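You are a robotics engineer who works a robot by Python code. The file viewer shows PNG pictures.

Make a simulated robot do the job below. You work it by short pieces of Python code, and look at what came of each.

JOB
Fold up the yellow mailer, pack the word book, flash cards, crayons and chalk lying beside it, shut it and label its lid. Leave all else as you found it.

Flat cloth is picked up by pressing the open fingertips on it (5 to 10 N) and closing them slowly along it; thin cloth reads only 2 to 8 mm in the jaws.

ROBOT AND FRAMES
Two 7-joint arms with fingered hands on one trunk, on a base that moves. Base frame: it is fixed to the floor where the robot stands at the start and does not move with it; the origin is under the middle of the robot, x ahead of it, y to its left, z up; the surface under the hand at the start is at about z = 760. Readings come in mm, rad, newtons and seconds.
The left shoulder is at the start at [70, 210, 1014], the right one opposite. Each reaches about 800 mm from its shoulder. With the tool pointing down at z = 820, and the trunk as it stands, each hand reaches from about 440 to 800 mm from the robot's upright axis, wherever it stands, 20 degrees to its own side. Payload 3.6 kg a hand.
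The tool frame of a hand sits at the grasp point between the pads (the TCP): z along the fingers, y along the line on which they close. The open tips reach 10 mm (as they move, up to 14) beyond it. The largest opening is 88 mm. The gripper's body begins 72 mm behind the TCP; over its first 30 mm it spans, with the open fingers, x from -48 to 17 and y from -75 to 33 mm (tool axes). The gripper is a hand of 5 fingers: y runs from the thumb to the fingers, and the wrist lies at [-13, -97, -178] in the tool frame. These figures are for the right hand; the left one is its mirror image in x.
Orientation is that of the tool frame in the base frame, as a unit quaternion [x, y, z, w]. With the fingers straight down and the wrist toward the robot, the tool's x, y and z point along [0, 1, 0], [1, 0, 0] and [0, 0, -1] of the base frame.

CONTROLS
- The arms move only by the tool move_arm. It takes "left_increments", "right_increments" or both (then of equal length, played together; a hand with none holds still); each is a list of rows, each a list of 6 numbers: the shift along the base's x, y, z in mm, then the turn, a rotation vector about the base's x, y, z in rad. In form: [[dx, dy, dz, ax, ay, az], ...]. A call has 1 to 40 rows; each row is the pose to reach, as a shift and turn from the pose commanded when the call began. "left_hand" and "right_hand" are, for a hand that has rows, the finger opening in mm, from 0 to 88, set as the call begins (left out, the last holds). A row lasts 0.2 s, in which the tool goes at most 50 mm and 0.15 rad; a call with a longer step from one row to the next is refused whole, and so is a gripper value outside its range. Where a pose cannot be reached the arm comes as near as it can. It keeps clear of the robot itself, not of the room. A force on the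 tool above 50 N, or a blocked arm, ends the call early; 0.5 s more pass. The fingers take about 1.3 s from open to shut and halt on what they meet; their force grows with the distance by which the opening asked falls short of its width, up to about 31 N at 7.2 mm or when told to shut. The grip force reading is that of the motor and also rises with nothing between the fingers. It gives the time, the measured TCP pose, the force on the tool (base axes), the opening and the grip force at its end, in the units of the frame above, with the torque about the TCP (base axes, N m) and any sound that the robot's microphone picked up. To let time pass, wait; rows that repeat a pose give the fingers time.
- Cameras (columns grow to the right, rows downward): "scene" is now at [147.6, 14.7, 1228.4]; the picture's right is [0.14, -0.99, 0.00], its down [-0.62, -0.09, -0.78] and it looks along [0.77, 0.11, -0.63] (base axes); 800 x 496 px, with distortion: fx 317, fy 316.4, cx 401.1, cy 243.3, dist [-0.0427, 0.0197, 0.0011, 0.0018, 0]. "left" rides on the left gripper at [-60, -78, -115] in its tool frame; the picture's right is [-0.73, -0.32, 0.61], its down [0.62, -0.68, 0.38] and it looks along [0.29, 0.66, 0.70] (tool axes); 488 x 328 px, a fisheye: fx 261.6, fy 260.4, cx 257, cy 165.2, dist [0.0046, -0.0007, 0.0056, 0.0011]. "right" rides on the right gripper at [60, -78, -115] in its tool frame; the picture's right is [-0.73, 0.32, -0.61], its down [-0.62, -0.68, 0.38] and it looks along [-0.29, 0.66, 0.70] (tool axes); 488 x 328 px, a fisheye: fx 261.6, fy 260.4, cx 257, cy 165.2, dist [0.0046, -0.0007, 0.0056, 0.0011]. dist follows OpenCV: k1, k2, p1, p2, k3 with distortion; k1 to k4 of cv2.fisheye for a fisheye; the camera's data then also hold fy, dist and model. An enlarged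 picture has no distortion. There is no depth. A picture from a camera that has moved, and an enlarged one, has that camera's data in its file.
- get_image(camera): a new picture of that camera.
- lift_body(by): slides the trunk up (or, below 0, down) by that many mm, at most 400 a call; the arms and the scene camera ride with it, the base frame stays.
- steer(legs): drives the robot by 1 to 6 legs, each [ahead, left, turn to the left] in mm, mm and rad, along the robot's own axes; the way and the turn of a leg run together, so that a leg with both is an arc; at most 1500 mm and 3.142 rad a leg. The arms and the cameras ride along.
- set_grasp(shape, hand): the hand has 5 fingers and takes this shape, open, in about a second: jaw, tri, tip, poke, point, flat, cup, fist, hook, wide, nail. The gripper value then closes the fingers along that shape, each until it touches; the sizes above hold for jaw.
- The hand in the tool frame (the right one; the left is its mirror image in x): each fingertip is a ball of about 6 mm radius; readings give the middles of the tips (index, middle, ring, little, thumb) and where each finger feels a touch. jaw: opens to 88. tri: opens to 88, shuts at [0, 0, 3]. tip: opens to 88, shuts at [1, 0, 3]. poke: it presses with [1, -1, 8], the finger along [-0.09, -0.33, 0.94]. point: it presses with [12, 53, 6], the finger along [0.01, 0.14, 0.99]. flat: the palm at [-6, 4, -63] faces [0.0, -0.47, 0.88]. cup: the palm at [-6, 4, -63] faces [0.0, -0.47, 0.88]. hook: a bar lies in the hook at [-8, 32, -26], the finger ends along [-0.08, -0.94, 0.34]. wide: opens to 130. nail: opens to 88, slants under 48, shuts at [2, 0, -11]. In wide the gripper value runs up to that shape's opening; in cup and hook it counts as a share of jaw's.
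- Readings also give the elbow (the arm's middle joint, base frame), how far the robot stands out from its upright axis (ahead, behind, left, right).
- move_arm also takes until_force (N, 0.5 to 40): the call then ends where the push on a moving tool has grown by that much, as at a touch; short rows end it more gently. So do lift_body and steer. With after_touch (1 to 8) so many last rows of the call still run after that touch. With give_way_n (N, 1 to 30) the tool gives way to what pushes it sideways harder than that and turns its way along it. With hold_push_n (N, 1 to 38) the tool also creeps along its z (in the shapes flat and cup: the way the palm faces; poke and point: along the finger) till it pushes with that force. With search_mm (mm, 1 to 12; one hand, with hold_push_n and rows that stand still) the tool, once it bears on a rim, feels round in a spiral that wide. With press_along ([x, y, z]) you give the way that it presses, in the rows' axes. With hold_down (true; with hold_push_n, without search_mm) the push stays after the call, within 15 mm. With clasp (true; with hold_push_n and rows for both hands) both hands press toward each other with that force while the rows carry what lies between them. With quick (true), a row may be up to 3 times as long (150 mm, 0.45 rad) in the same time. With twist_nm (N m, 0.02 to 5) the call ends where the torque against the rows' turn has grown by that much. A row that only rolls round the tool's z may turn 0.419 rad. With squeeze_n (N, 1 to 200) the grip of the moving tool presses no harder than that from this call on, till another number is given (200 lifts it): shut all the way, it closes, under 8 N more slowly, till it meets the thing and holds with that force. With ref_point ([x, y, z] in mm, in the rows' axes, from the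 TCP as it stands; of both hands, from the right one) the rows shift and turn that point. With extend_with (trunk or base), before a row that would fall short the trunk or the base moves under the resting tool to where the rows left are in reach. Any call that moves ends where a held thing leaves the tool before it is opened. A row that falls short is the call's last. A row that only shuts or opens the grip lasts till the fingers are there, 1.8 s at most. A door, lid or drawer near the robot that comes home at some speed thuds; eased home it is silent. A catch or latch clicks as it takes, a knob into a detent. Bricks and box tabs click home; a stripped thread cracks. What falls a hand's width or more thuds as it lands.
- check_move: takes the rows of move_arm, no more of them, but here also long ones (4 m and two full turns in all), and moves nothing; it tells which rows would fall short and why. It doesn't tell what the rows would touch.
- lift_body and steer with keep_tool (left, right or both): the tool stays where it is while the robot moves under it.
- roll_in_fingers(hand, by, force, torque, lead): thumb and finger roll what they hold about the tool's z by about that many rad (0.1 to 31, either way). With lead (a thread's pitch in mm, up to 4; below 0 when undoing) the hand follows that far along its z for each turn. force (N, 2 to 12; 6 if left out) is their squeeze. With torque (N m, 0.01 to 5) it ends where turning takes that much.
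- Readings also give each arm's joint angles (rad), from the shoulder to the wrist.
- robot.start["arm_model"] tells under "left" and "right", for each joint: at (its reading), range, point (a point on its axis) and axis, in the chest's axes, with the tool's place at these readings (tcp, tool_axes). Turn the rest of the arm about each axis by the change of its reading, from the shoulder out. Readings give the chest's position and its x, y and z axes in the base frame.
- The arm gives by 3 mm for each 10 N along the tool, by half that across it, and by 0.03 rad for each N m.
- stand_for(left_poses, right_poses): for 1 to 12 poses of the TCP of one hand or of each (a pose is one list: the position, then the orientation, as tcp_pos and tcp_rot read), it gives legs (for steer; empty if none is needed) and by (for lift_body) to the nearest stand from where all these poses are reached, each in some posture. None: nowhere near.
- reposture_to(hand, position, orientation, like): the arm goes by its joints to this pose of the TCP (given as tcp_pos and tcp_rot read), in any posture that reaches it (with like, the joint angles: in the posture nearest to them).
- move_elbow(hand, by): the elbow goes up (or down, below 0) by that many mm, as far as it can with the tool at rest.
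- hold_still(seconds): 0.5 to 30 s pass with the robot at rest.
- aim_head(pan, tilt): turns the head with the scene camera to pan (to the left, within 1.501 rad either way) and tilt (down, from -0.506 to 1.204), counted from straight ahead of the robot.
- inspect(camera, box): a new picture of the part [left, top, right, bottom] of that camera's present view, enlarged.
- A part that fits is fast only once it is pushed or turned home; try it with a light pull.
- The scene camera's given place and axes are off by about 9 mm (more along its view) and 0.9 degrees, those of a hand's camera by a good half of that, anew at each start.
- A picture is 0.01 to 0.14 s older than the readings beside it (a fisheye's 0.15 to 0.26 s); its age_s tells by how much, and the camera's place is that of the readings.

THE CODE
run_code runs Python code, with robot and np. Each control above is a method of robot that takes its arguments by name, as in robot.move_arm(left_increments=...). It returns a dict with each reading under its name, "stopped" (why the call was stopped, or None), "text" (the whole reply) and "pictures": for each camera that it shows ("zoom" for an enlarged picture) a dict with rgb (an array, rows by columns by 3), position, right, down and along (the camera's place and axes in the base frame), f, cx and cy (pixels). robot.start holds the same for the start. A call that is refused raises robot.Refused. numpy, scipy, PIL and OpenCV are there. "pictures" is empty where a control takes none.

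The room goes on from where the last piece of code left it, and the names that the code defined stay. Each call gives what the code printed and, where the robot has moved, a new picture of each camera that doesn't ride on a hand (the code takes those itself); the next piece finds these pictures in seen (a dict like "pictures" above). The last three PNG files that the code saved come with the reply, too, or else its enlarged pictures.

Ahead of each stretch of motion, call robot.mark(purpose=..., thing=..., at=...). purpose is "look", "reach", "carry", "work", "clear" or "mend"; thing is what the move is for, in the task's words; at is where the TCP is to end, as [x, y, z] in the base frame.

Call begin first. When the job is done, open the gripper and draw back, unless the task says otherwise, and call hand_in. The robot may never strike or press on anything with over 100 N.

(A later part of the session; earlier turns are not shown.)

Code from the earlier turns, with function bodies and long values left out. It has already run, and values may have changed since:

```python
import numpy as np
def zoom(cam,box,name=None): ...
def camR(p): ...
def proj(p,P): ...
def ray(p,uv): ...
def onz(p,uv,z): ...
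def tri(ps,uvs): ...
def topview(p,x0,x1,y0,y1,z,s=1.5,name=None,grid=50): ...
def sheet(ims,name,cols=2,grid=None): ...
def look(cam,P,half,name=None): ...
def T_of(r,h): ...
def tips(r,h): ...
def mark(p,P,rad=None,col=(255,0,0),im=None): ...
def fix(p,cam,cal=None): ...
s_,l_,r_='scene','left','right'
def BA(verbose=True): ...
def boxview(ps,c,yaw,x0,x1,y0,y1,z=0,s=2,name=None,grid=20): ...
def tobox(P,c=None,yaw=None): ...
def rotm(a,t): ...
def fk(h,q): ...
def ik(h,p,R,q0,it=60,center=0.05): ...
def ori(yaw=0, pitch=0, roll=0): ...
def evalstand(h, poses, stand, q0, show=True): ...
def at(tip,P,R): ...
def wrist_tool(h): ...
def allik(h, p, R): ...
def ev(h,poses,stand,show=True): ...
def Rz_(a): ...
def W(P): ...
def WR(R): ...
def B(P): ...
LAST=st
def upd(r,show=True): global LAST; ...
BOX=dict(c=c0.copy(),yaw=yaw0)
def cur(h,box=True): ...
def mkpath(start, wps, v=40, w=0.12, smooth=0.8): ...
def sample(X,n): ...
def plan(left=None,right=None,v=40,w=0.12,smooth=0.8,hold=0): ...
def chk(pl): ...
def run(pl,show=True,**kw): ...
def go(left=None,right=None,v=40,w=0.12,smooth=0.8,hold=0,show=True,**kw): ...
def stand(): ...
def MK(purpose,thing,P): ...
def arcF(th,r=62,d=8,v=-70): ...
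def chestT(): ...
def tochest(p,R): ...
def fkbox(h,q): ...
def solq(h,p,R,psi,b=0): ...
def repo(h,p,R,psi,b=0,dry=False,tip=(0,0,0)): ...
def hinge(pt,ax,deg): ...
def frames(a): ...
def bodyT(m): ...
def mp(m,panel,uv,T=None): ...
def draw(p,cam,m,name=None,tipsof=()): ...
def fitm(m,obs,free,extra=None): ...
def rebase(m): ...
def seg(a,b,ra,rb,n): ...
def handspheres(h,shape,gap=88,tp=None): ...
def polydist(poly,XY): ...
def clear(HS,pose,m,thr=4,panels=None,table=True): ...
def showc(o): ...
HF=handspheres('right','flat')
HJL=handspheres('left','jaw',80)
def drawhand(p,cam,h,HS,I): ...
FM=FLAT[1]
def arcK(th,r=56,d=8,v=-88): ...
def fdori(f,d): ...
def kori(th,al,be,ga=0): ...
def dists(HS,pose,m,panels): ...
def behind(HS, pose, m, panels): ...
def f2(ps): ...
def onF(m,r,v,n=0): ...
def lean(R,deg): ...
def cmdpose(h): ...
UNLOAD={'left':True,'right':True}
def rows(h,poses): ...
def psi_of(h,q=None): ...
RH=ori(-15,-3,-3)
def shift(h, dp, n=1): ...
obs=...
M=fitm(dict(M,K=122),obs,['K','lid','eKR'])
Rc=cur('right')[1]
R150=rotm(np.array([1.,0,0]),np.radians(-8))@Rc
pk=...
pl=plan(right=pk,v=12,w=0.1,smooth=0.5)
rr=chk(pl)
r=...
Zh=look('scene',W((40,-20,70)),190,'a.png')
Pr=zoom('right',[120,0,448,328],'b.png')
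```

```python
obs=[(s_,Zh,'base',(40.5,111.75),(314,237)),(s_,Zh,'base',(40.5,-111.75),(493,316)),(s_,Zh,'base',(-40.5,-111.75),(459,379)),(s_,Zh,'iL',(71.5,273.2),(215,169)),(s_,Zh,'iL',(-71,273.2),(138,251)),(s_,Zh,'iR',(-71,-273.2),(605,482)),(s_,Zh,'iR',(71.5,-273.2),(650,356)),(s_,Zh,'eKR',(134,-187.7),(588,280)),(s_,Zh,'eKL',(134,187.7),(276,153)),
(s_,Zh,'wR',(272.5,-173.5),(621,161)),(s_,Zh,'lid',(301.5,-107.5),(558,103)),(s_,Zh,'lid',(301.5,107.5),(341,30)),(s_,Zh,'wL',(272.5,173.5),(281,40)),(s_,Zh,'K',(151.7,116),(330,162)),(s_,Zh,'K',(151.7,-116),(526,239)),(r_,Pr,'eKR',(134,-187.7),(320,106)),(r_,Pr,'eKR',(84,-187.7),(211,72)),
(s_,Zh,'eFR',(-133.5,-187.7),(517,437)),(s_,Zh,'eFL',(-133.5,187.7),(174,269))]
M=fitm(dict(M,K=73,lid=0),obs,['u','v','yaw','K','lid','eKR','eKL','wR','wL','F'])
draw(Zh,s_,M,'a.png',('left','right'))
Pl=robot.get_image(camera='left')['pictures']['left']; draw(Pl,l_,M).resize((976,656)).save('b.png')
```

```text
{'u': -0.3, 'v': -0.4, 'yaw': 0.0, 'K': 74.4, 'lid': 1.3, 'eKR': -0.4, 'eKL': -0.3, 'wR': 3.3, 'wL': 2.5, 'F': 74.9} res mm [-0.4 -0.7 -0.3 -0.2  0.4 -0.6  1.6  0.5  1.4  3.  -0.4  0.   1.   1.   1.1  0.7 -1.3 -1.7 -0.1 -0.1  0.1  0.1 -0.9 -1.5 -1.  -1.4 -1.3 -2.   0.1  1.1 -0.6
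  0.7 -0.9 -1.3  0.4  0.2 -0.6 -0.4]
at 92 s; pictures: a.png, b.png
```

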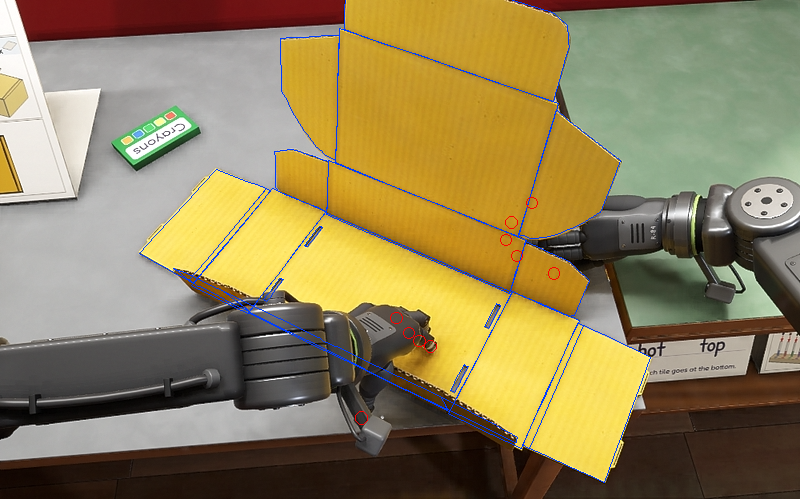

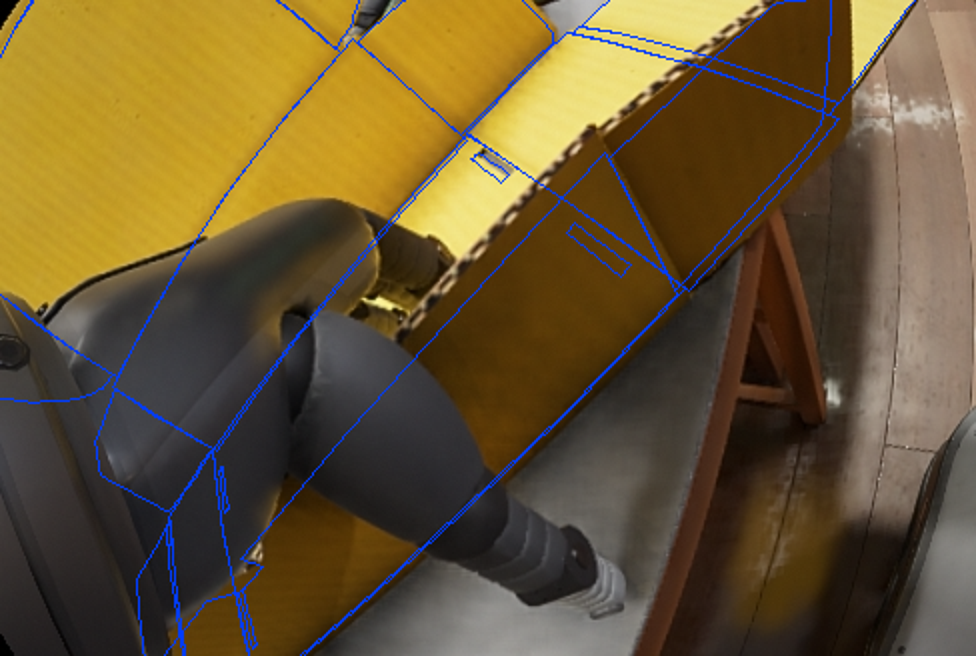

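```python
M.update(u=0,v=0,yaw=0,wR=2,wL=2,F=76)
def sideori(gam,beta,h='right',tilt=0):
    g,b=np.radians([gam,beta]); f=np.array([np.cos(g)*np.cos(b),np.sin(g)*np.cos(b),-np.sin(b)]); d=np.array([-np.sin(g),np.cos(g),0])
    R=rotm(f,np.radians(tilt))@fdori(f,d)
    if h=='left': R=np.diag([1,-1,1.])@R@np.diag([-1,1,1.])
    return R
def earpose(HS,tip,m,ear,phi,wall,R,rho=56,h=38,gap=0):
    mm=dict(m); mm[ear]=phi; mm[ear[1]]=wall; su=1 if ear[1]=='K' else -1; sv=1 if ear[2]=='L' else -1
    P=mp(mm,ear,[(su*(76.5+h),sv*(115.5+rho),-9.5),(su*(76.5+h),sv*(115.5+rho),-8.5)]); n=P[1]-P[0]; ps=at(tip,P[0],R)
    for i in range(3):
        X,o=behind(HS,ps,mm,[ear]); ps=(ps[0]-n*(o[ear].max()+gap),R)
    return ps,mm
KE=[(0,75,110,10),(10,88,110,0),(45,85,104,0),(90,75,90,0),(120,68,76,0),(150,64,62,0)]
posesKE=[]
for phi,wall,gam,gp in KE:
    ps,mm=earpose(HF,FM,M,'eKR',phi,wall,sideori(gam,40),gap=gp); posesKE.append(ps)
    print(phi,np.round(ps[0]+ps[1]@FM),showc(clear(HF,ps,mm,8)))
FE=[(0,76,58,12),(10,88,58,0),(45,85,68,0),(90,76,88,0),(120,69,102,0),(150,65,116,0)]
posesFE=[]
for phi,wall,gam,gp in FE:
    ps,mm=earpose(HF,FM,dict(M,eKR=86),'eFR',phi,wall,sideori(gam,40),gap=gp); posesFE.append(ps)
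    print(phi,np.round(ps[0]+ps[1]@FM),showc(clear(HF,ps,mm,8)))
ev('right',posesKE+posesFE,stand())
RH2=ori(-65,0); hp=(np.array([-5,55,9.5]),RH2); ev('left',[hp],stand()); print(showc(clear(HJL,hp,dict(M,K=95,F=92),15)))
```

```text
0 [ 111. -172.   29.] 
10 [  80. -173.   36.] ring_tip/eKR:-0 ring/eKR:2.1 middle_tip/eKR:4 middle/eKR:6
45 [  50. -165.   39.] ring_tip/eKR:0 ring/eKR:4.8 middle_tip/eKR:6.2
90 [  32. -129.   50.] ring_tip/eKR:-0 middle_tip/eKR:5.4 ring/eKR:6.7
120 [ 41. -96.  54.] ring_tip/eKR:0 middle_tip/eKR:1.4 ring/eKR:7.6
150 [ 62. -71.  48.] middle_tip/eKR:0 ring_tip/eKR:3.3
0 [-112. -172.   29.] 
10 [ -80. -173.   36.] ring_tip/eFR:0 middle_tip/eFR:3.7 ring/eFR:5.1
45 [ -50. -165.   39.] ring_tip/eFR:0 middle_tip/eFR:5.9 ring/eFR:6.3
90 [ -31. -129.   49.] ring_tip/eFR:0 middle_tip/eFR:5.4 ring/eFR:6.7
120 [-40. -96.  53.] ring_tip/eFR:-0 middle_tip/eFR:1.9 ring/eFR:6.9
150 [-61. -71.  48.] middle_tip/eFR:0 ring_tip/eFR:2.4 middle/eFR:6.9
    [ 184. -210.   67.] | - m0.32 psi 72 [9..128] | + m0.84 psi 74 [9..128]
    [ 153. -211.   75.] | - m0.48 psi 86 [11..128] | + m0.70 psi 65 [11..128]
    [ 119. -211.   77.] | - m0.52 psi 45 [5..126] | + m0.52 psi 45 [5..126]
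    [  88. -190.   88.] | - m0.34 psi 14 [-3..126] | + m0.25 psi 14 [-3..65]
    [  81. -168.   92.] | - m0.32 psi -6 [-6..126] | + m-0.16 psi 128 []
    [  82. -151.   87.] | - m0.34 psi -3 [-3..128] | + m0.02 psi -3 []
    [ -97. -253.   67.] | - m0.08 psi -51 [-51..2] | + m0.08 psi -51 [-51..2]
    [ -65. -254.   75.] | - m0.06 psi -36 [-36..20] | + m0.06 psi -36 [-36..20]
    [ -21. -242.   78.] | - m0.07 psi -18 [-18..72] | + m0.07 psi 14 [5..72]
    [  22. -192.   87.] | - m0.17 psi -6 [-6..119] | + m0.10 psi -6 [-6..104]
    [  27. -144.   92.] | - m0.28 psi 11 [-3..122] | + m0.28 psi 11 [-3..65]
    [  16. -102.   86.] | - m0.40 psi 32 [-3..128] | + m0.40 psi 32 [-3..128]
    [-5. 55. 10.] | - m0.69 psi 101 [38..128] | + m0.69 psi 101 [38..128]
middle_tip/base:-1.1 index_tip/base:-0.2 thumb_tip/base:0.2 ring_tip/base:1.9 middle_tip/table:1.9 index_tip/table:2.8 thumb_tip/table:3.2 ring_tip/table:4.9 middle/base:8.1 index/base:8.6 thumb/base:9.3 ring/base:10.8 middle/table:11.1 index/table:11.6 thumb/table:12.3 ring/table:13.8 thumb_tip/oL:14.9
at 92 s; pictures: none, as the robot has not moved
```

```python
KE=[(0,75,110,10),(10,88,110,0),(45,85,104,0),(90,75,90,0),(120,68,76,0),(150,64,62,0)]
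posesKE=[]
for phi,wall,gam,gp in KE:
    ps,mm=earpose(HF,FM,M,'eKR',phi,wall,sideori(gam,33),rho=53,h=33,gap=gp); posesKE.append(ps)
    print(phi,np.round(ps[0]+ps[1]@FM),showc(clear(HF,ps,mm,10)))
FE=[(0,76,70,12),(10,88,70,0),(45,85,76,0),(90,76,90,0),(120,69,102,0),(150,65,116,0)]
posesFE=[]
for phi,wall,gam,gp in FE:
    ps,mm=earpose(HF,FM,dict(M,eKR=86),'eFR',phi,wall,sideori(gam,33),rho=53,h=33,gap=gp); posesFE.append(ps)
    print(phi,np.round(ps[0]+ps[1]@FM),showc(clear(HF,ps,mm,10)))
ev('right',posesFE,stand()); s2=list(stand()); s2[3]+=50; ev('right',posesKE[:2]+posesFE,s2); ev('left',[hp],s2)
UNLOAD['right']=False
g=cur('left')
plB=plan(left=[(g[0]+[-3,0,30],g[1],20),((-72,-30,100),ori(-22,0)),((-20,45,100),ori(-58,0)),((-5,55,30),RH2),((-5,55,0.5),RH2,8)],right=[(cur('right')[0]+[5,-45,0],cur('right')[1]),posesKE[0]],v=35)
chk(plB)
for a,b in zip(plB['left'],plB['right']): print(np.round(a[0]),showc(clear(HJL,a,M,8)),'|',showc(clear(HF,b,M,5)))
```

```text
0 [ 109. -168.   24.] little_tip/eKR:9.6 index_tip/table:9.9 thumb_tip/table:9.9
10 [  79. -170.   31.] ring_tip/eKR:0 ring/eKR:2.4 middle_tip/eKR:2.8 middle/eKR:5.2 little_tip/eKR:8.6
45 [  51. -162.   34.] ring_tip/eKR:0 middle_tip/eKR:4.2 ring/eKR:5.3 middle/eKR:9.6
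90 [  34. -127.   44.] ring_tip/eKR:0 middle_tip/eKR:3 ring/eKR:7.3
120 [ 43. -96.  48.] middle_tip/eKR:0 ring_tip/eKR:1 middle/eKR:8.3 ring/eKR:9
150 [ 61. -74.  43.] middle_tip/eKR:0 ring_tip/eKR:5.4 middle/eKR:8.4
0 [-109. -168.   24.] 
10 [ -78. -169.   31.] ring_tip/eFR:0 middle_tip/eFR:1.6 ring/eFR:4.4 middle/eFR:6 little_tip/eFR:8.8
45 [ -50. -161.   34.] ring_tip/eFR:0 middle_tip/eFR:3.4 ring/eFR:6.5
90 [ -33. -127.   43.] ring_tip/eFR:0 middle_tip/eFR:3 ring/eFR:7.3
120 [-42. -96.  47.] middle_tip/eFR:0 ring_tip/eFR:0.5 middle/eFR:7.6 ring/eFR:7.7
150 [-60. -74.  43.] middle_tip/eFR:-0 ring_tip/eFR:4.5 middle/eFR:7.1
    [ -79. -249.   55.] | - m0.12 psi -42 [-42..50] | + m0.12 psi -24 [-27..50]
    [ -48. -250.   62.] | - m0.11 psi -24 [-24..74] | + m0.11 psi 2 [-3..72]
    [ -12. -238.   65.] | - m0.15 psi -9 [-9..113] | + m0.15 psi 47 [-9..113]
    [  23. -192.   74.] | - m0.25 psi -3 [-3..122] | + m0.25 psi -3 [-3..122]
    [  26. -148.   78.] | - m0.34 psi 5 [-3..126] | + m0.34 psi 5 [-3..126]
    [  19. -108.   73.] | - m0.47 psi 29 [-3..128] | + m0.47 psi 27 [-3..128]
    [ 184. -211.   55.] | - m0.43 psi 122 [83..128] | + m1.07 psi 99 [0..128]
    [ 154. -212.   62.] | - m0.49 psi 119 [90..128] | + m0.94 psi 77 [0..128]
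    [ -79. -249.   55.] | - m0.31 psi -30 [-42..56] | + m0.31 psi -21 [-30..45]
    [ -48. -250.   62.] | - m0.29 psi -24 [-24..81] | + m0.29 psi 5 [-6..63]
    [ -12. -238.   65.] | - m0.33 psi -9 [-9..119] | + m0.33 psi 47 [-9..119]
    [  23. -192.   74.] | - m0.41 psi 5 [-3..126] | + m0.41 psi 0 [-3..126]
    [  26. -148.   78.] | - m0.49 psi 23 [-3..128] | + m0.49 psi 5 [-3..128]
    [  19. -108.   73.] | - m0.62 psi 54 [0..128] | + m0.62 psi 29 [-3..128]
    [-5. 55. 10.] | - m0.69 psi 101 [29..126] | + m0.71 psi 101 [29..128]
17 rows: every row is in reach
left fingertips at the last pose, as now bent (base frame): [[669.0, -217.0, 754.0], [683.0, -217.0, 753.0], [697.0, -216.0, 755.0], [710.0, -214.0, 772.0], [669.0, -116.0, 760.0]]
right fingertips at the last pose, as now bent (base frame): [[693.0, -438.0, 773.0], [694.0, -419.0, 784.0], [694.0, -416.0, 803.0], [693.0, -424.0, 831.0], [690.0, -482.0, 774.0]]
[-76. -58.  14.] thumb/F:1.5 middle_tip/base:2.4 index_tip/base:3.9 ring_tip/base:4.8 middle_tip/table:5.4 index_tip/table:6.9 thumb_tip/table:7.5 ring_tip/table:7.8 | cam/table:5
[-78. -58.  27.] thumb/F:6.9 | cam/table:5
[-78. -53.  51.]  | 
[-74. -39.  80.]  | 
[-68. -25.  98.]  | 
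[-59. -11. 100.]  | 
[-49.   4. 100.]  | 
[-39.  18. 100.]  | 
[-29.  32. 100.]  | 
[-20.  44.  92.]  | 
[-12.  50.  65.]  | 
[-7. 54. 36.]  | 
[-5. 55. 22.]  | 
[-5. 55. 14.] middle_tip/base:3.9 index_tip/base:4.8 thumb_tip/base:5.2 ring_tip/base:6.9 middle_tip/table:6.9 index_tip/table:7.8 | 
[-5. 55.  7.] middle_tip/base:-3.9 index_tip/base:-3 thumb_tip/base:-2.6 ring_tip/base:-0.9 middle_tip/table:-0.9 index_tip/table:0 thumb_tip/table:0.4 ring_tip/table:2.1 middle/base:5.4 index/base:5.8 thumb/base:6.6 ring/base:8 | 
[-5. 55.  1.] thumb_tip/base:-7.9 index_tip/base:-7.7 middle_tip/base:-6.7 ring_tip/base:-6.3 middle_tip/table:-6.3 index_tip/table:-5.3 thumb_tip/table:-4.9 ring_tip/table:-3.3 middle/base:0 index/base:0.5 thumb/base:1.2 ring/base:2.6 middle/table:3 index/table:3.5 thumb/table:4.2 ring/table:5.6 | 
[-5. 55.  0.] thumb_tip/base:-8.2 ring_tip/base:-7.1 middle_tip/table:-7.1 index_tip/base:-6.8 index_tip/table:-6.2 middle_tip/base:-5.9 thumb_tip/table:-5.8 ring_tip/table:-4.1 middle/base:-0.9 index/base:-0.4 thumb/base:0.3 ring/base:1.8 middle/table:2.1 index/table:2.6 thumb/table:3.3 ring/table:4.8 |
at 92 s; pictures: scene
```

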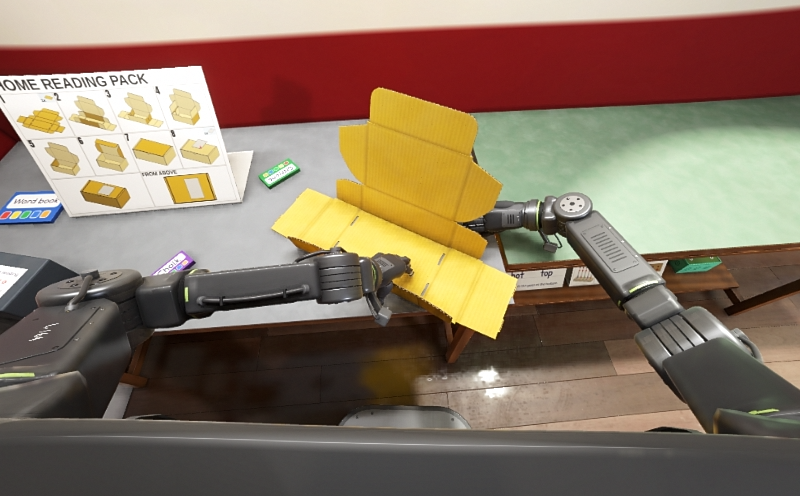

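```python
CMD={}
CMD['left']=(np.array([654.8,-220.04,761.8])+Rz_(-0.31106)@np.array([-81,-52,0.]),Rz_(-0.31106)@RH)
def cmdpose(h):
    p,R=cur(h); F=np.array(LAST.get(h+'_mean force',LAST[h+'_force']))
    if np.linalg.norm(F)>2.5 and CMD.get(h) is not None:
        pc,Rc_=B(CMD[h][0]),Rz_(BOX['yaw']).T@CMD[h][1]
        if np.linalg.norm(pc-p)<25: return pc,Rc_
    return p,R
def plan(left=None,right=None,v=40,w=0.12,smooth=0.8,hold=0):
    Xs={h:mkpath(cmdpose(h),wp,v,w,smooth) for h,wp in (('left',left),('right',right)) if wp}
    n=max(1,int(np.ceil(max(len(X) for X in Xs.values())/20))); out={}
    for h,X in Xs.items(): s=sample(X,n); out[h]=s+[s[-1]]*hold
    return out
def run(pl,show=True,**kw):
    r=robot.move_arm(**{h+'_increments':rows(h,ps) for h,ps in pl.items()},**kw)
    for h,ps in pl.items(): CMD[h]=(W(ps[-1][0]),WR(ps[-1][1])) if r['stopped'] is None and not kw.get('hold_push_n') else None
    return upd(r,show)
def safe(pl,**kw):
    rr=robot.check_move(**{h+'_increments':rows(h,ps) for h,ps in pl.items()})
    if 'every row' not in rr['text']: print('NOT RUN:',rr['text']); return None
    return run(pl,**kw)
print(cmdpose('left')[0],cur('left')[0])
plB=plan(left=[(g[0]+[-3,0,30],g[1],20),((-72,-30,100),ori(-22,0)),((-20,45,100),ori(-58,0)),((-5,55,30),RH2),((-5,55,0.5),RH2,8)],right=[(cur('right')[0]+[5,-45,6],cur('right')[1]),posesKE[0]],v=35)
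MK('reach','floor and back right ear of the mailer',posesKE[0][0])
r=safe(plB)
Zh=look('scene',W((0,-60,50)),150); draw(Zh,s_,M,'a.png',('left','right'))
Pr=zoom('right',[120,0,448,328]); draw(Pr,r_,M,'b.png',('right',))
```

```text
[-79.09 -58.16  -0.  ] [-76.13 -58.18  11.4 ]
t 96.3 stopped: None base [180.1, -302.1, 0.08] chest z 1182.1
  L box [-3.4 54.5  8.7] ypr [-65.    1.2   0.4] F [-2.2  2.5 16.6] gap 79.7 grip 0.0 q [1.037, 0.614, -1.489, 1.33, 1.833, -0.876, -1.171]
  R box [ 183.8 -211.9   52.9] ypr [-159.9  -62.1  -57.1] F [-0.1 -0.6  0.2] gap 0.0 grip 0.2 q [0.237, 0.822, -0.506, 1.583, 1.731, -0.677, -2.93]
  > left_touch: [-, [7.1, 52.4, 9.8], -, -, [-1.2, -51.1, 5.8]]
  > left joints allow a turn about the tool's z of: [1.047, -0.524]
  > right joints allow a turn about the tool's z of: [2.967, -2.967]
at 97 s; pictures: scene, a.png, b.png
```

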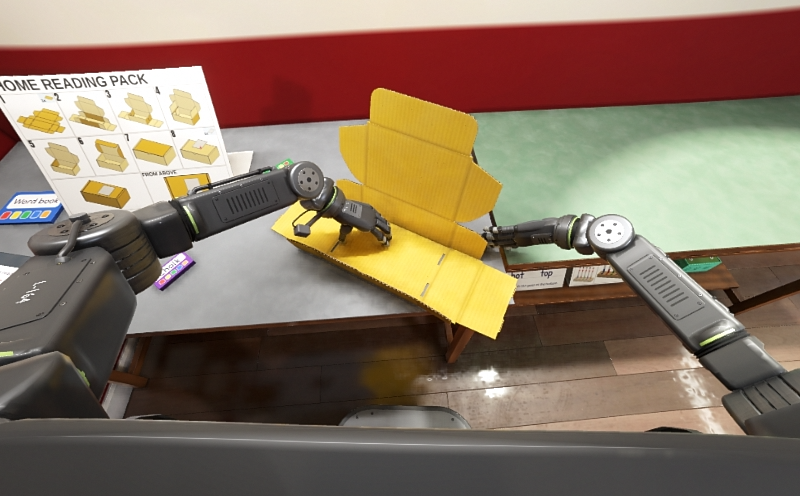

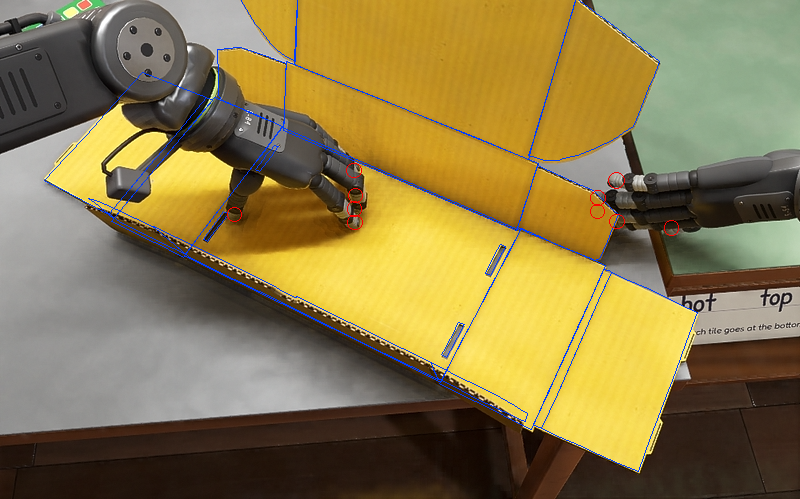

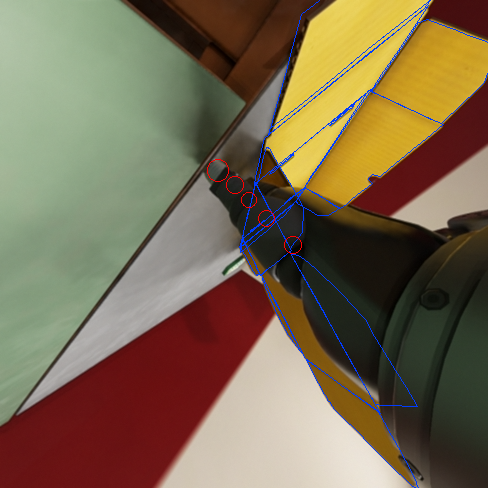

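```python
MK('work','back right ear of the mailer',posesKE[-1][0])
r=safe(plan(right=posesKE[1:],v=14,w=0.1,smooth=0.6,hold=3))
print(B(tips(LAST,'right')))
Zh=look('scene',W((0,-60,50)),150,'a.png'); draw(Zh,s_,dict(M,eKR=150,K=64),'b.png',('left','right'))
```

```text
t 100.9 stopped: None base [180.1, -302.2, 0.078] chest z 1182.1
  L box [-3.6 54.   9.1] ypr [-65.2   1.    0.3] F [-2.4  0.6 18.7] gap 76.9 grip 0.1 q [1.038, 0.611, -1.489, 1.326, 1.833, -0.881, -1.173]
  R box [  79.7 -156.5   74.3] ypr [152.  -61.9 -56.7] F [-1.  -0.3  1. ] gap 0.0 grip 0.1 q [-0.155, 0.129, -0.407, 2.086, -0.312, -0.902, -1.435]
  > left_mean force: [-1.59, 2.59, 18.34]
  > left_touch: [-, [7.5, 51.5, 9.4], -, -, [-2.7, -52.1, 6.9]]
  > right_mean force: [-0.86, -0.52, 0.47]
  > right_touch: [-, [-10.1, 91.7, -11.8], -, -, -]
  > right joints allow a turn about the tool's z of: [0.698, -0.698]
[[  50.8   -89.51   32.37]
 [  60.29  -73.55   42.8 ]
 [  62.07  -70.34   62.16]
 [  57.06  -77.58   90.15]
 [  29.57 -128.45   33.49]]
at 101 s; pictures: scene, a.png, b.png
```

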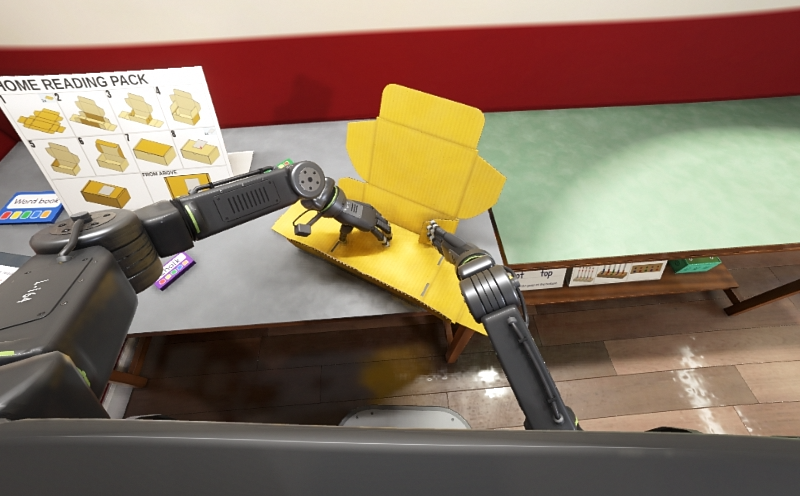

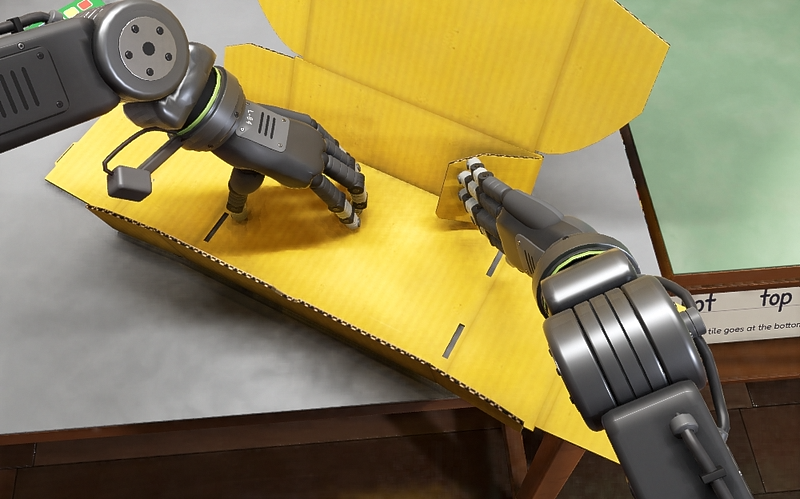

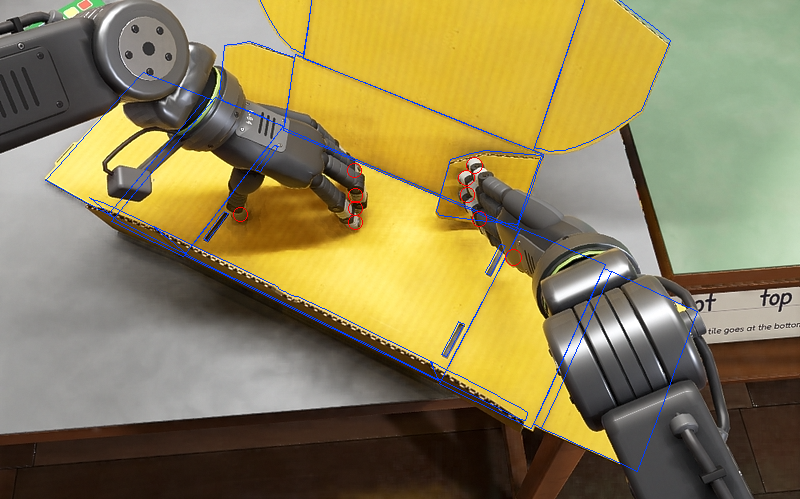

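```python
def tipat(P,gam,beta=33,h='right'): return at(FM*([1,1,1] if h=='right' else [-1,1,1]),P,sideori(gam,beta,h))
wp=[tipat((43,-96,48),68)+(18,),tipat((30,-135,45),72)+(18,),tipat((-10,-195,40),72),tipat((-75,-212,30),70),tipat((-112,-200,26),70),posesFE[0]]
pl=plan(right=wp,v=30,smooth=0.6)
for b in pl['right']: print(np.round(b[0]+b[1]@FM),showc(clear(HF,b,dict(M,eKR=85,F=72),8)))
MK('reach','front right ear of the mailer',posesFE[0][0])
r=safe(pl)
Zh=look('scene',W((0,-60,50)),150,'a.png'); draw(Zh,s_,dict(M,eKR=86,K=74),'b.png',('left','right'))
Pr=zoom('right',[120,0,448,328]); draw(Pr,r_,dict(M,eKR=86,K=74),'c.png',('right',))
```

```text
[ 59. -76.  44.] index/eKR:-6.6 middle/eKR:-4.8 thumb_tip/eKR:3 ring/eKR:7.8
[ 48. -90.  47.] middle/eKR:-9 index/eKR:-8.8 ring/eKR:2.6 index_tip/eKR:4.4
[  39. -108.   47.] ring/eKR:-6.5 middle/eKR:-6.5 index_tip/eKR:-3.4 index/eKR:-0.5 middle_tip/eKR:3.9 ring_tip/eKR:7.5
[  33. -125.   46.] ring_tip/eKR:-6.4 middle_tip/eKR:-2.8 ring/eKR:-0.3 middle/eKR:3.4
[  23. -146.   44.] 
[   7. -169.   42.] 
[ -10. -191.   40.] 
[ -34. -201.   36.] 
[ -60. -208.   32.] 
[ -87. -208.   29.] 
[-108. -196.   26.] ring_tip/eFR:7.7
[-109. -174.   25.] 
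[-109. -168.   24.] 
t 105.0 stopped: None base [180.1, -302.2, 0.078] chest z 1181.6
  L box [-3.8 54.4  9.2] ypr [-65.1   1.4   0.4] F [-2.   2.6 17.2] gap 75.7 grip 0.1 q [1.035, 0.613, -1.485, 1.325, 1.836, -0.878, -1.178]
  R box [ -78.9 -248.7   54.8] ypr [160.  -62.2 -57. ] F [-0.2  0.   0. ] gap 0.0 grip 0.1 q [-0.845, 0.258, -0.368, 2.386, -0.48, -0.501, -1.412]
  > left_touch: [-, [7.5, 52.3, 9.4], -, -, [-4.1, -51.8, 7.5]]
  > right joints allow a turn about the tool's z of: [1.396, -1.222]
at 106 s; pictures: scene, a.png, b.png, c.png
```

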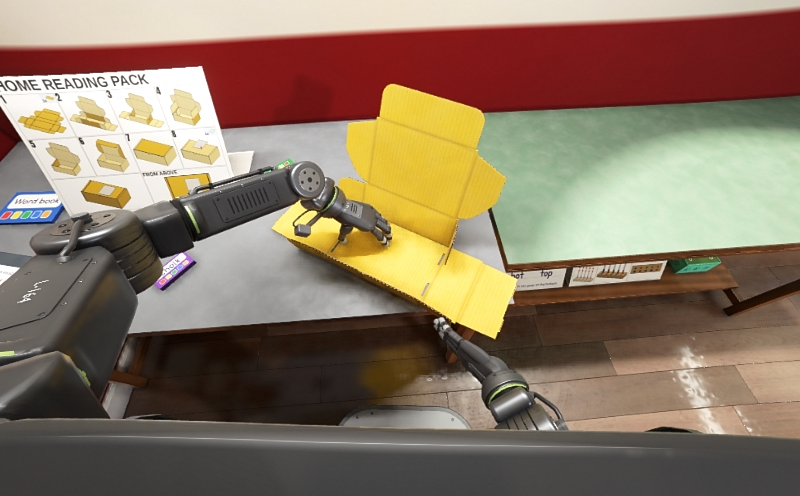

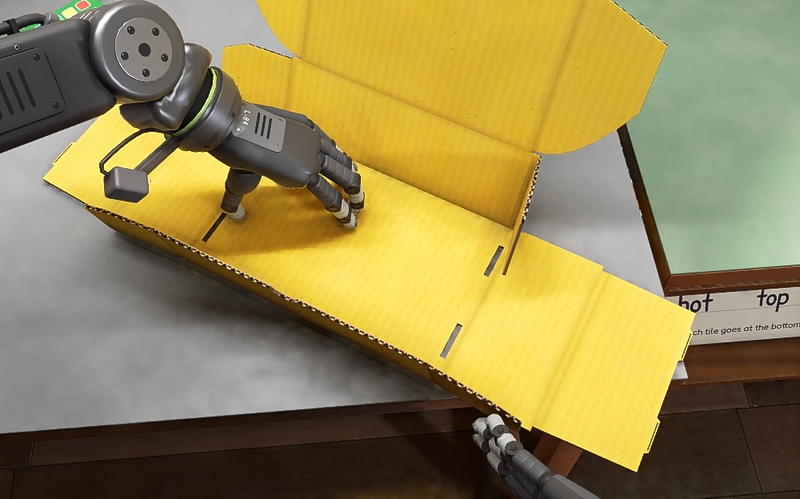

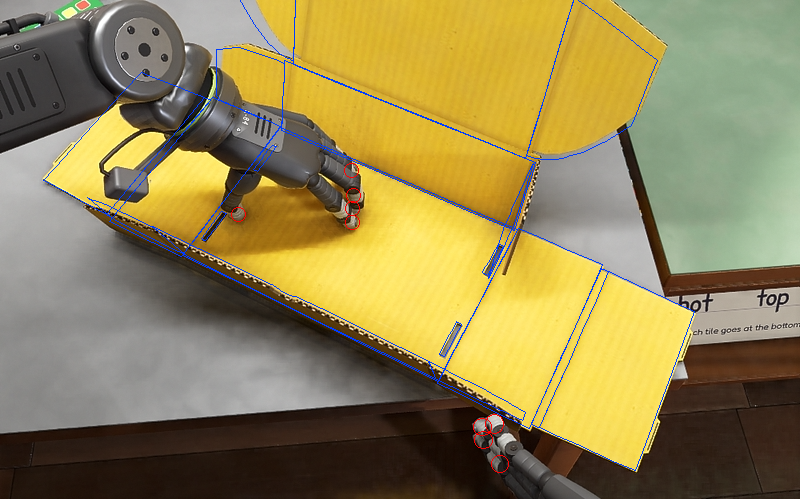

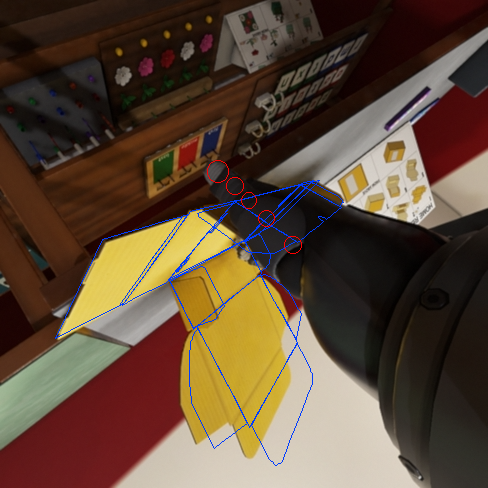

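```python
obs=[(s_,Zh,'wR',(272.5,-173.5),(667,45)),(s_,Zh,'K',(151.7,-116),(539,156)),(s_,Zh,'eKR',(84,-187.7),(504,274)),(s_,Zh,'eKL',(134,187.7),(223,48)),(s_,Zh,'eFL',(-133.5,187.7),(84,206)),(s_,Zh,'F',(-151.5,10),(272,287)),(s_,Zh,'F',(-151.5,-10),(296,299))]
M=fitm(dict(M,eKR=77,K=66,F=70),obs,['K','eKR','F','eFL'])
FE=[(10,84,70,0),(45,82,76,0),(90,74,90,0),(120,68,102,0),(153,64,116,0)]
posesFE=[earpose(HF,FM,M,'eFR',phi,wall,sideori(gam,33),rho=53,h=33,gap=gp)[0] for phi,wall,gam,gp in FE]
MK('work','front right ear of the mailer',posesFE[-1][0])
r=safe(plan(right=posesFE,v=14,w=0.1,smooth=0.6,hold=3))
Zh=look('scene',W((0,-60,50)),150,'a.png'); draw(Zh,s_,dict(M,eFR=153,F=64),'b.png',('left','right'))
```

```text
{'K': 66.5, 'eKR': 77.8, 'F': 74.9, 'eFL': -4.6} res mm [-0.8 -0.1  0.7  0.5  0.3 -0.9 -1.7 -1.2 -0.9 -0.5 -1.  -0.5 -1.2 -0.7]
t 111.8 stopped: None base [180.1, -302.2, 0.078] chest z 1181.8
  L box [-3.5 54.7  9.6] ypr [-65.    1.4   0.3] F [-3.3  1.6 17.8] gap 75.6 grip 0.0 q [1.035, 0.614, -1.485, 1.328, 1.836, -0.878, -1.176]
  R box [  14.6 -107.4   74.1] ypr [-154.5  -61.7  -57.1] F [ 0.6 -0.1  0.1] gap 0.0 grip 0.0 q [0.367, 0.857, -1.019, 2.059, 0.805, -0.44, -1.904]
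  > left_mean force: [-2.28, 2.68, 18.06]
  > left_touch: [-, [7.9, 52.0, 8.9], -, -, [-4.4, -52.2, 6.8]]
  > right_mean force: [0.39, -0.44, 0.42]
  > right_touch: [-, [-12.3, 92.4, -13.9], -, -, -]
  > right joints allow a turn about the tool's z of: [0.349, -1.222]
at 112 s; pictures: scene, a.png, b.png
```

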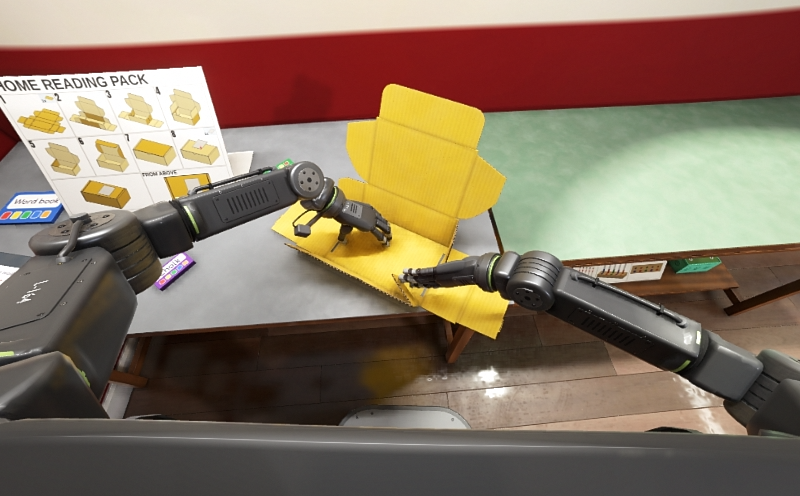

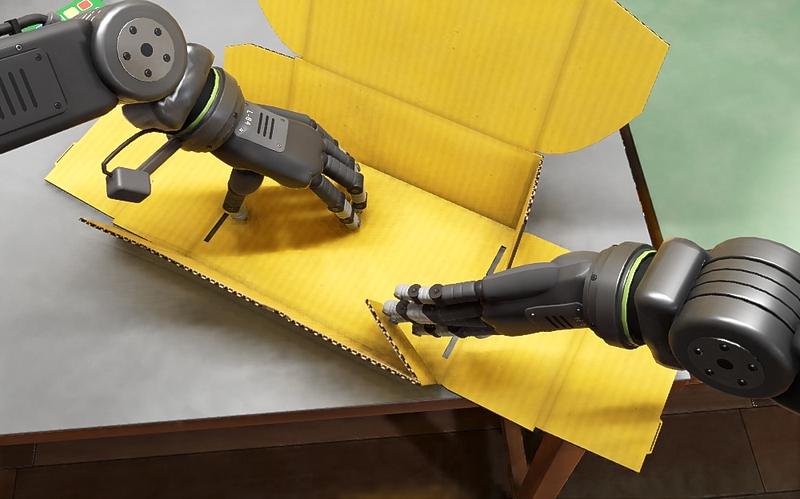

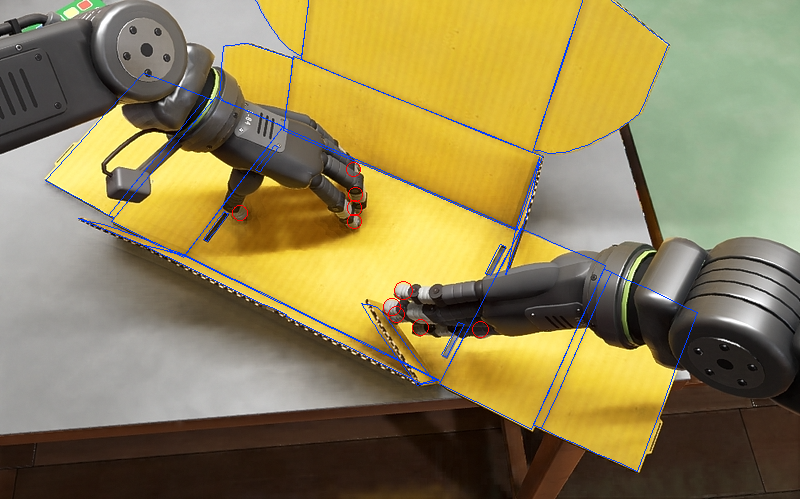

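```python
def wallpose(HS,tip,m,wall,ang,R,v,h=45,gap=0):
    mm=dict(m); mm[wall]=ang; su=1 if wall=='K' else -1
    P=mp(mm,wall,[(su*(76.5+h),v,-9.5),(su*(76.5+h),v,-8.5)]); n=P[1]-P[0]; ps=at(tip,P[0],R)
    for i in range(3):
        X,o=behind(HS,ps,mm,[wall]); ps=(ps[0]-n*(o[wall].max()+gap),R)
    return ps
Mn=dict(M,eFR=78,F=65,K=66)
RF_=sideori(62,33); RK_=sideori(112,33)
wpF=[tipat((-42,-96,47),104)+(18,),tipat((-33,-135,44),90)+(18,),tipat((-65,-160,42),75),tipat((-118,-145,40),62),wallpose(HF,FM,Mn,'F',65,RF_,-88,40,10),wallpose(HF,FM,Mn,'F',91,RF_,-88,42)+(10,)]
pl=plan(right=wpF,v=28,smooth=0.6,hold=1)
for b in pl['right']: print(np.round(b[0]+b[1]@FM),showc(clear(HF,b,Mn,4)))
MK('work','front wall of the mailer',wpF[-1][0])
r=safe(pl)
Zh=look('scene',W((0,-60,50)),150); draw(Zh,s_,dict(Mn,F=90),'a.png',('left','right'))
Mn['F']=77
wpK=[wallpose(HF,FM,Mn,'F',74,RF_,-90,42,4)+(12,),tipat((-108,-150,42),66),tipat((-60,-175,40),75),tipat((70,-175,36),100),tipat((122,-150,34),110),wallpose(HF,FM,Mn,'K',66,RK_,-90,38,8),wallpose(HF,FM,Mn,'K',91,RK_,-88,42)+(9,)]
plK=plan(right=wpK,v=35,smooth=0.6,hold=1)
for b in plK['right']: print(np.round(b[0]+b[1]@FM),showc(clear(HF,b,Mn,4)))
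chk(plK)
```

```text
[-62. -75.  44.] middle/eFR:-9.3 index/eFR:-8.4 thumb_tip/eFR:-1.6 ring/eFR:3.3
[-54. -83.  45.] middle/eFR:-9.3 index/eFR:-7.2 ring/eFR:0.1
[-45. -94.  46.] middle/eFR:-8 index/eFR:-6 ring/eFR:-3
[ -40. -105.   46.] ring/eFR:-7.9 index_tip/eFR:-5.8 middle/eFR:-5.1 index/eFR:-3.3
[ -37. -118.   45.] middle/eFR:-6.5 ring/eFR:-6.1 middle_tip/eFR:1 index_tip/eFR:2.1
[ -35. -131.   44.] ring_tip/eFR:-6.6 middle_tip/eFR:-4.9 ring/eFR:-2.4 middle/eFR:2.2 little_tip/eFR:3.6
[ -43. -142.   43.] ring_tip/eFR:3.2
[ -57. -153.   43.] 
[ -74. -157.   42.] 
[ -95. -151.   41.] 
[-113. -144.   39.] 
[-118. -122.   33.] 
[-117.  -96.   26.] 
[-111.  -88.   27.] little_tip/F:0.9 ring_tip/F:2.7
[-103.  -88.   31.] ring_tip/F:-7.2 ring/F:-5.1 middle_tip/F:1.8 little_tip/F:3 middle/F:3.8
[-94. -88.  36.] middle_tip/F:-8 middle/F:-6.1 ring/F:-5.5 ring_tip/F:1.1 middle/eFR:1.2 ring/eFR:2.2
[-86. -88.  40.] middle/F:-7.5 middle/eFR:-6.8 index_tip/F:-3.5 middle_tip/F:0.8 index/F:1.2 ring/F:1.5
[-84. -88.  41.] middle/F:-7.8 middle/eFR:-7.7 index_tip/F:-5.5 index/F:-0.8 middle_tip/F:2.8 ring/F:3.4 index/eFR:3.5
[-84. -88.  41.] middle/F:-7.8 middle/eFR:-7.7 index_tip/F:-5.5 index/F:-0.8 middle_tip/F:2.8 ring/F:3.4 index/eFR:3.5
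t 117.3 stopped: None base [180.1, -302.2, 0.078] chest z 1181.5
  L box [-3.2 54.8  9.7] ypr [-65.    1.2   0.4] F [-1.4  0.5 18. ] gap 75.6 grip 0.0 q [1.038, 0.613, -1.489, 1.328, 1.831, -0.876, -1.169]
  R box [ -64.  -169.1   70.9] ypr [152.7 -62.3 -57. ] F [-0.7 -0.3  0.6] gap 0.0 grip 0.0 q [-0.48, 0.19, -0.703, 2.276, -0.801, -0.909, -1.122]
  > left_touch: [-, [7.5, 53.1, 9.2], -, -, [-4.2, -50.5, 6.9]]
  > right_touch: [-, [-9.5, 89.2, -12.0], -, -, -]
  > right joints allow a turn about the tool's z of: [0.524, -0.698]
[-85. -86.  39.] middle_tip/F:-7.1 ring/F:-6.8 middle/F:-5.7 ring_tip/F:-2 index_tip/F:2.9
[-94. -88.  37.] ring_tip/F:-4.3 ring/F:-1 middle_tip/F:0.9
[-104.  -94.   35.] 
[-107. -123.   38.] 
[-101. -151.   41.] 
[ -77. -166.   41.] 
[ -51. -174.   40.] 
[ -25. -174.   39.] 
[   3. -173.   38.] 
[  30. -174.   37.] 
[  58. -174.   36.] 
[  85. -168.   35.] 
[ 109. -156.   34.] 
[ 121. -134.   30.] little/wR:2.7 little_tip/wR:3.6
[ 121. -104.   24.] little/wR:-1.4
[116. -90.  23.] little/wR:-5.7 little/lid:-3.8 palm/wR:-1.7 little_tip/lid:0.3 little/K:1.1 little_tip/K:2
[109. -89.  27.] palm/wR:-10.2 little/wR:-8.8 little_tip/lid:-7.7 little/lid:-5.4 little_tip/K:-1.4 ring/K:-1.3 ring/wR:-0.8 ring/eKR:-0.2 ring_tip/K:-0.1 ring/lid:0.5 little/K:0.6
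[101. -89.  32.] ring/wR:-7.8 palm/wR:-7.7 ring/K:-7.6 ring_tip/K:-7.2 ring/eKR:-5 little/wR:-4.1 ring/lid:-3.9 middle/K:-1.3 middle/eKR:-0.7 middle_tip/K:0.9 little_tip/lid:1 little/lid:3.2 little_tip/K:3.8
[ 93. -88.  36.] middle/K:-8 middle_tip/K:-7.8 middle/eKR:-7.7 ring/eKR:-2.6 index/K:-2.5 index/eKR:-1.8 palm/wR:-0.6 ring/wR:-0.6 ring/K:1 ring_tip/K:1.5 index_tip/K:1.8 ring/lid:1.9
[ 87. -88.  40.] index/K:-6.3 index_tip/K:-5.8 index/eKR:-5.8 middle/eKR:-5.7 ring/eKR:-0.8 middle_tip/K:-0.5 middle/K:-0.4 index_tip/eKR:2.1
[ 85. -88.  41.] index_tip/K:-7.5 index/eKR:-5.4 middle/eKR:-5.3 index/K:-4.6 ring/eKR:-0.6 middle_tip/K:1.2 middle/K:1.3 index_tip/eKR:1.9
[ 85. -88.  41.] index_tip/K:-7.5 index/eKR:-5.4 middle/eKR:-5.3 index/K:-4.6 ring/eKR:-0.6 middle_tip/K:1.2 middle/K:1.3 index_tip/eKR:1.9
22 rows: every row is in reach
right fingertips at the last pose, as now bent (base frame): [[700.0, -355.0, 791.0], [701.0, -337.0, 802.0], [701.0, -334.0, 821.0], [700.0, -342.0, 849.0], [699.0, -400.0, 791.0]]
at 118 s; pictures: scene, a.png
```

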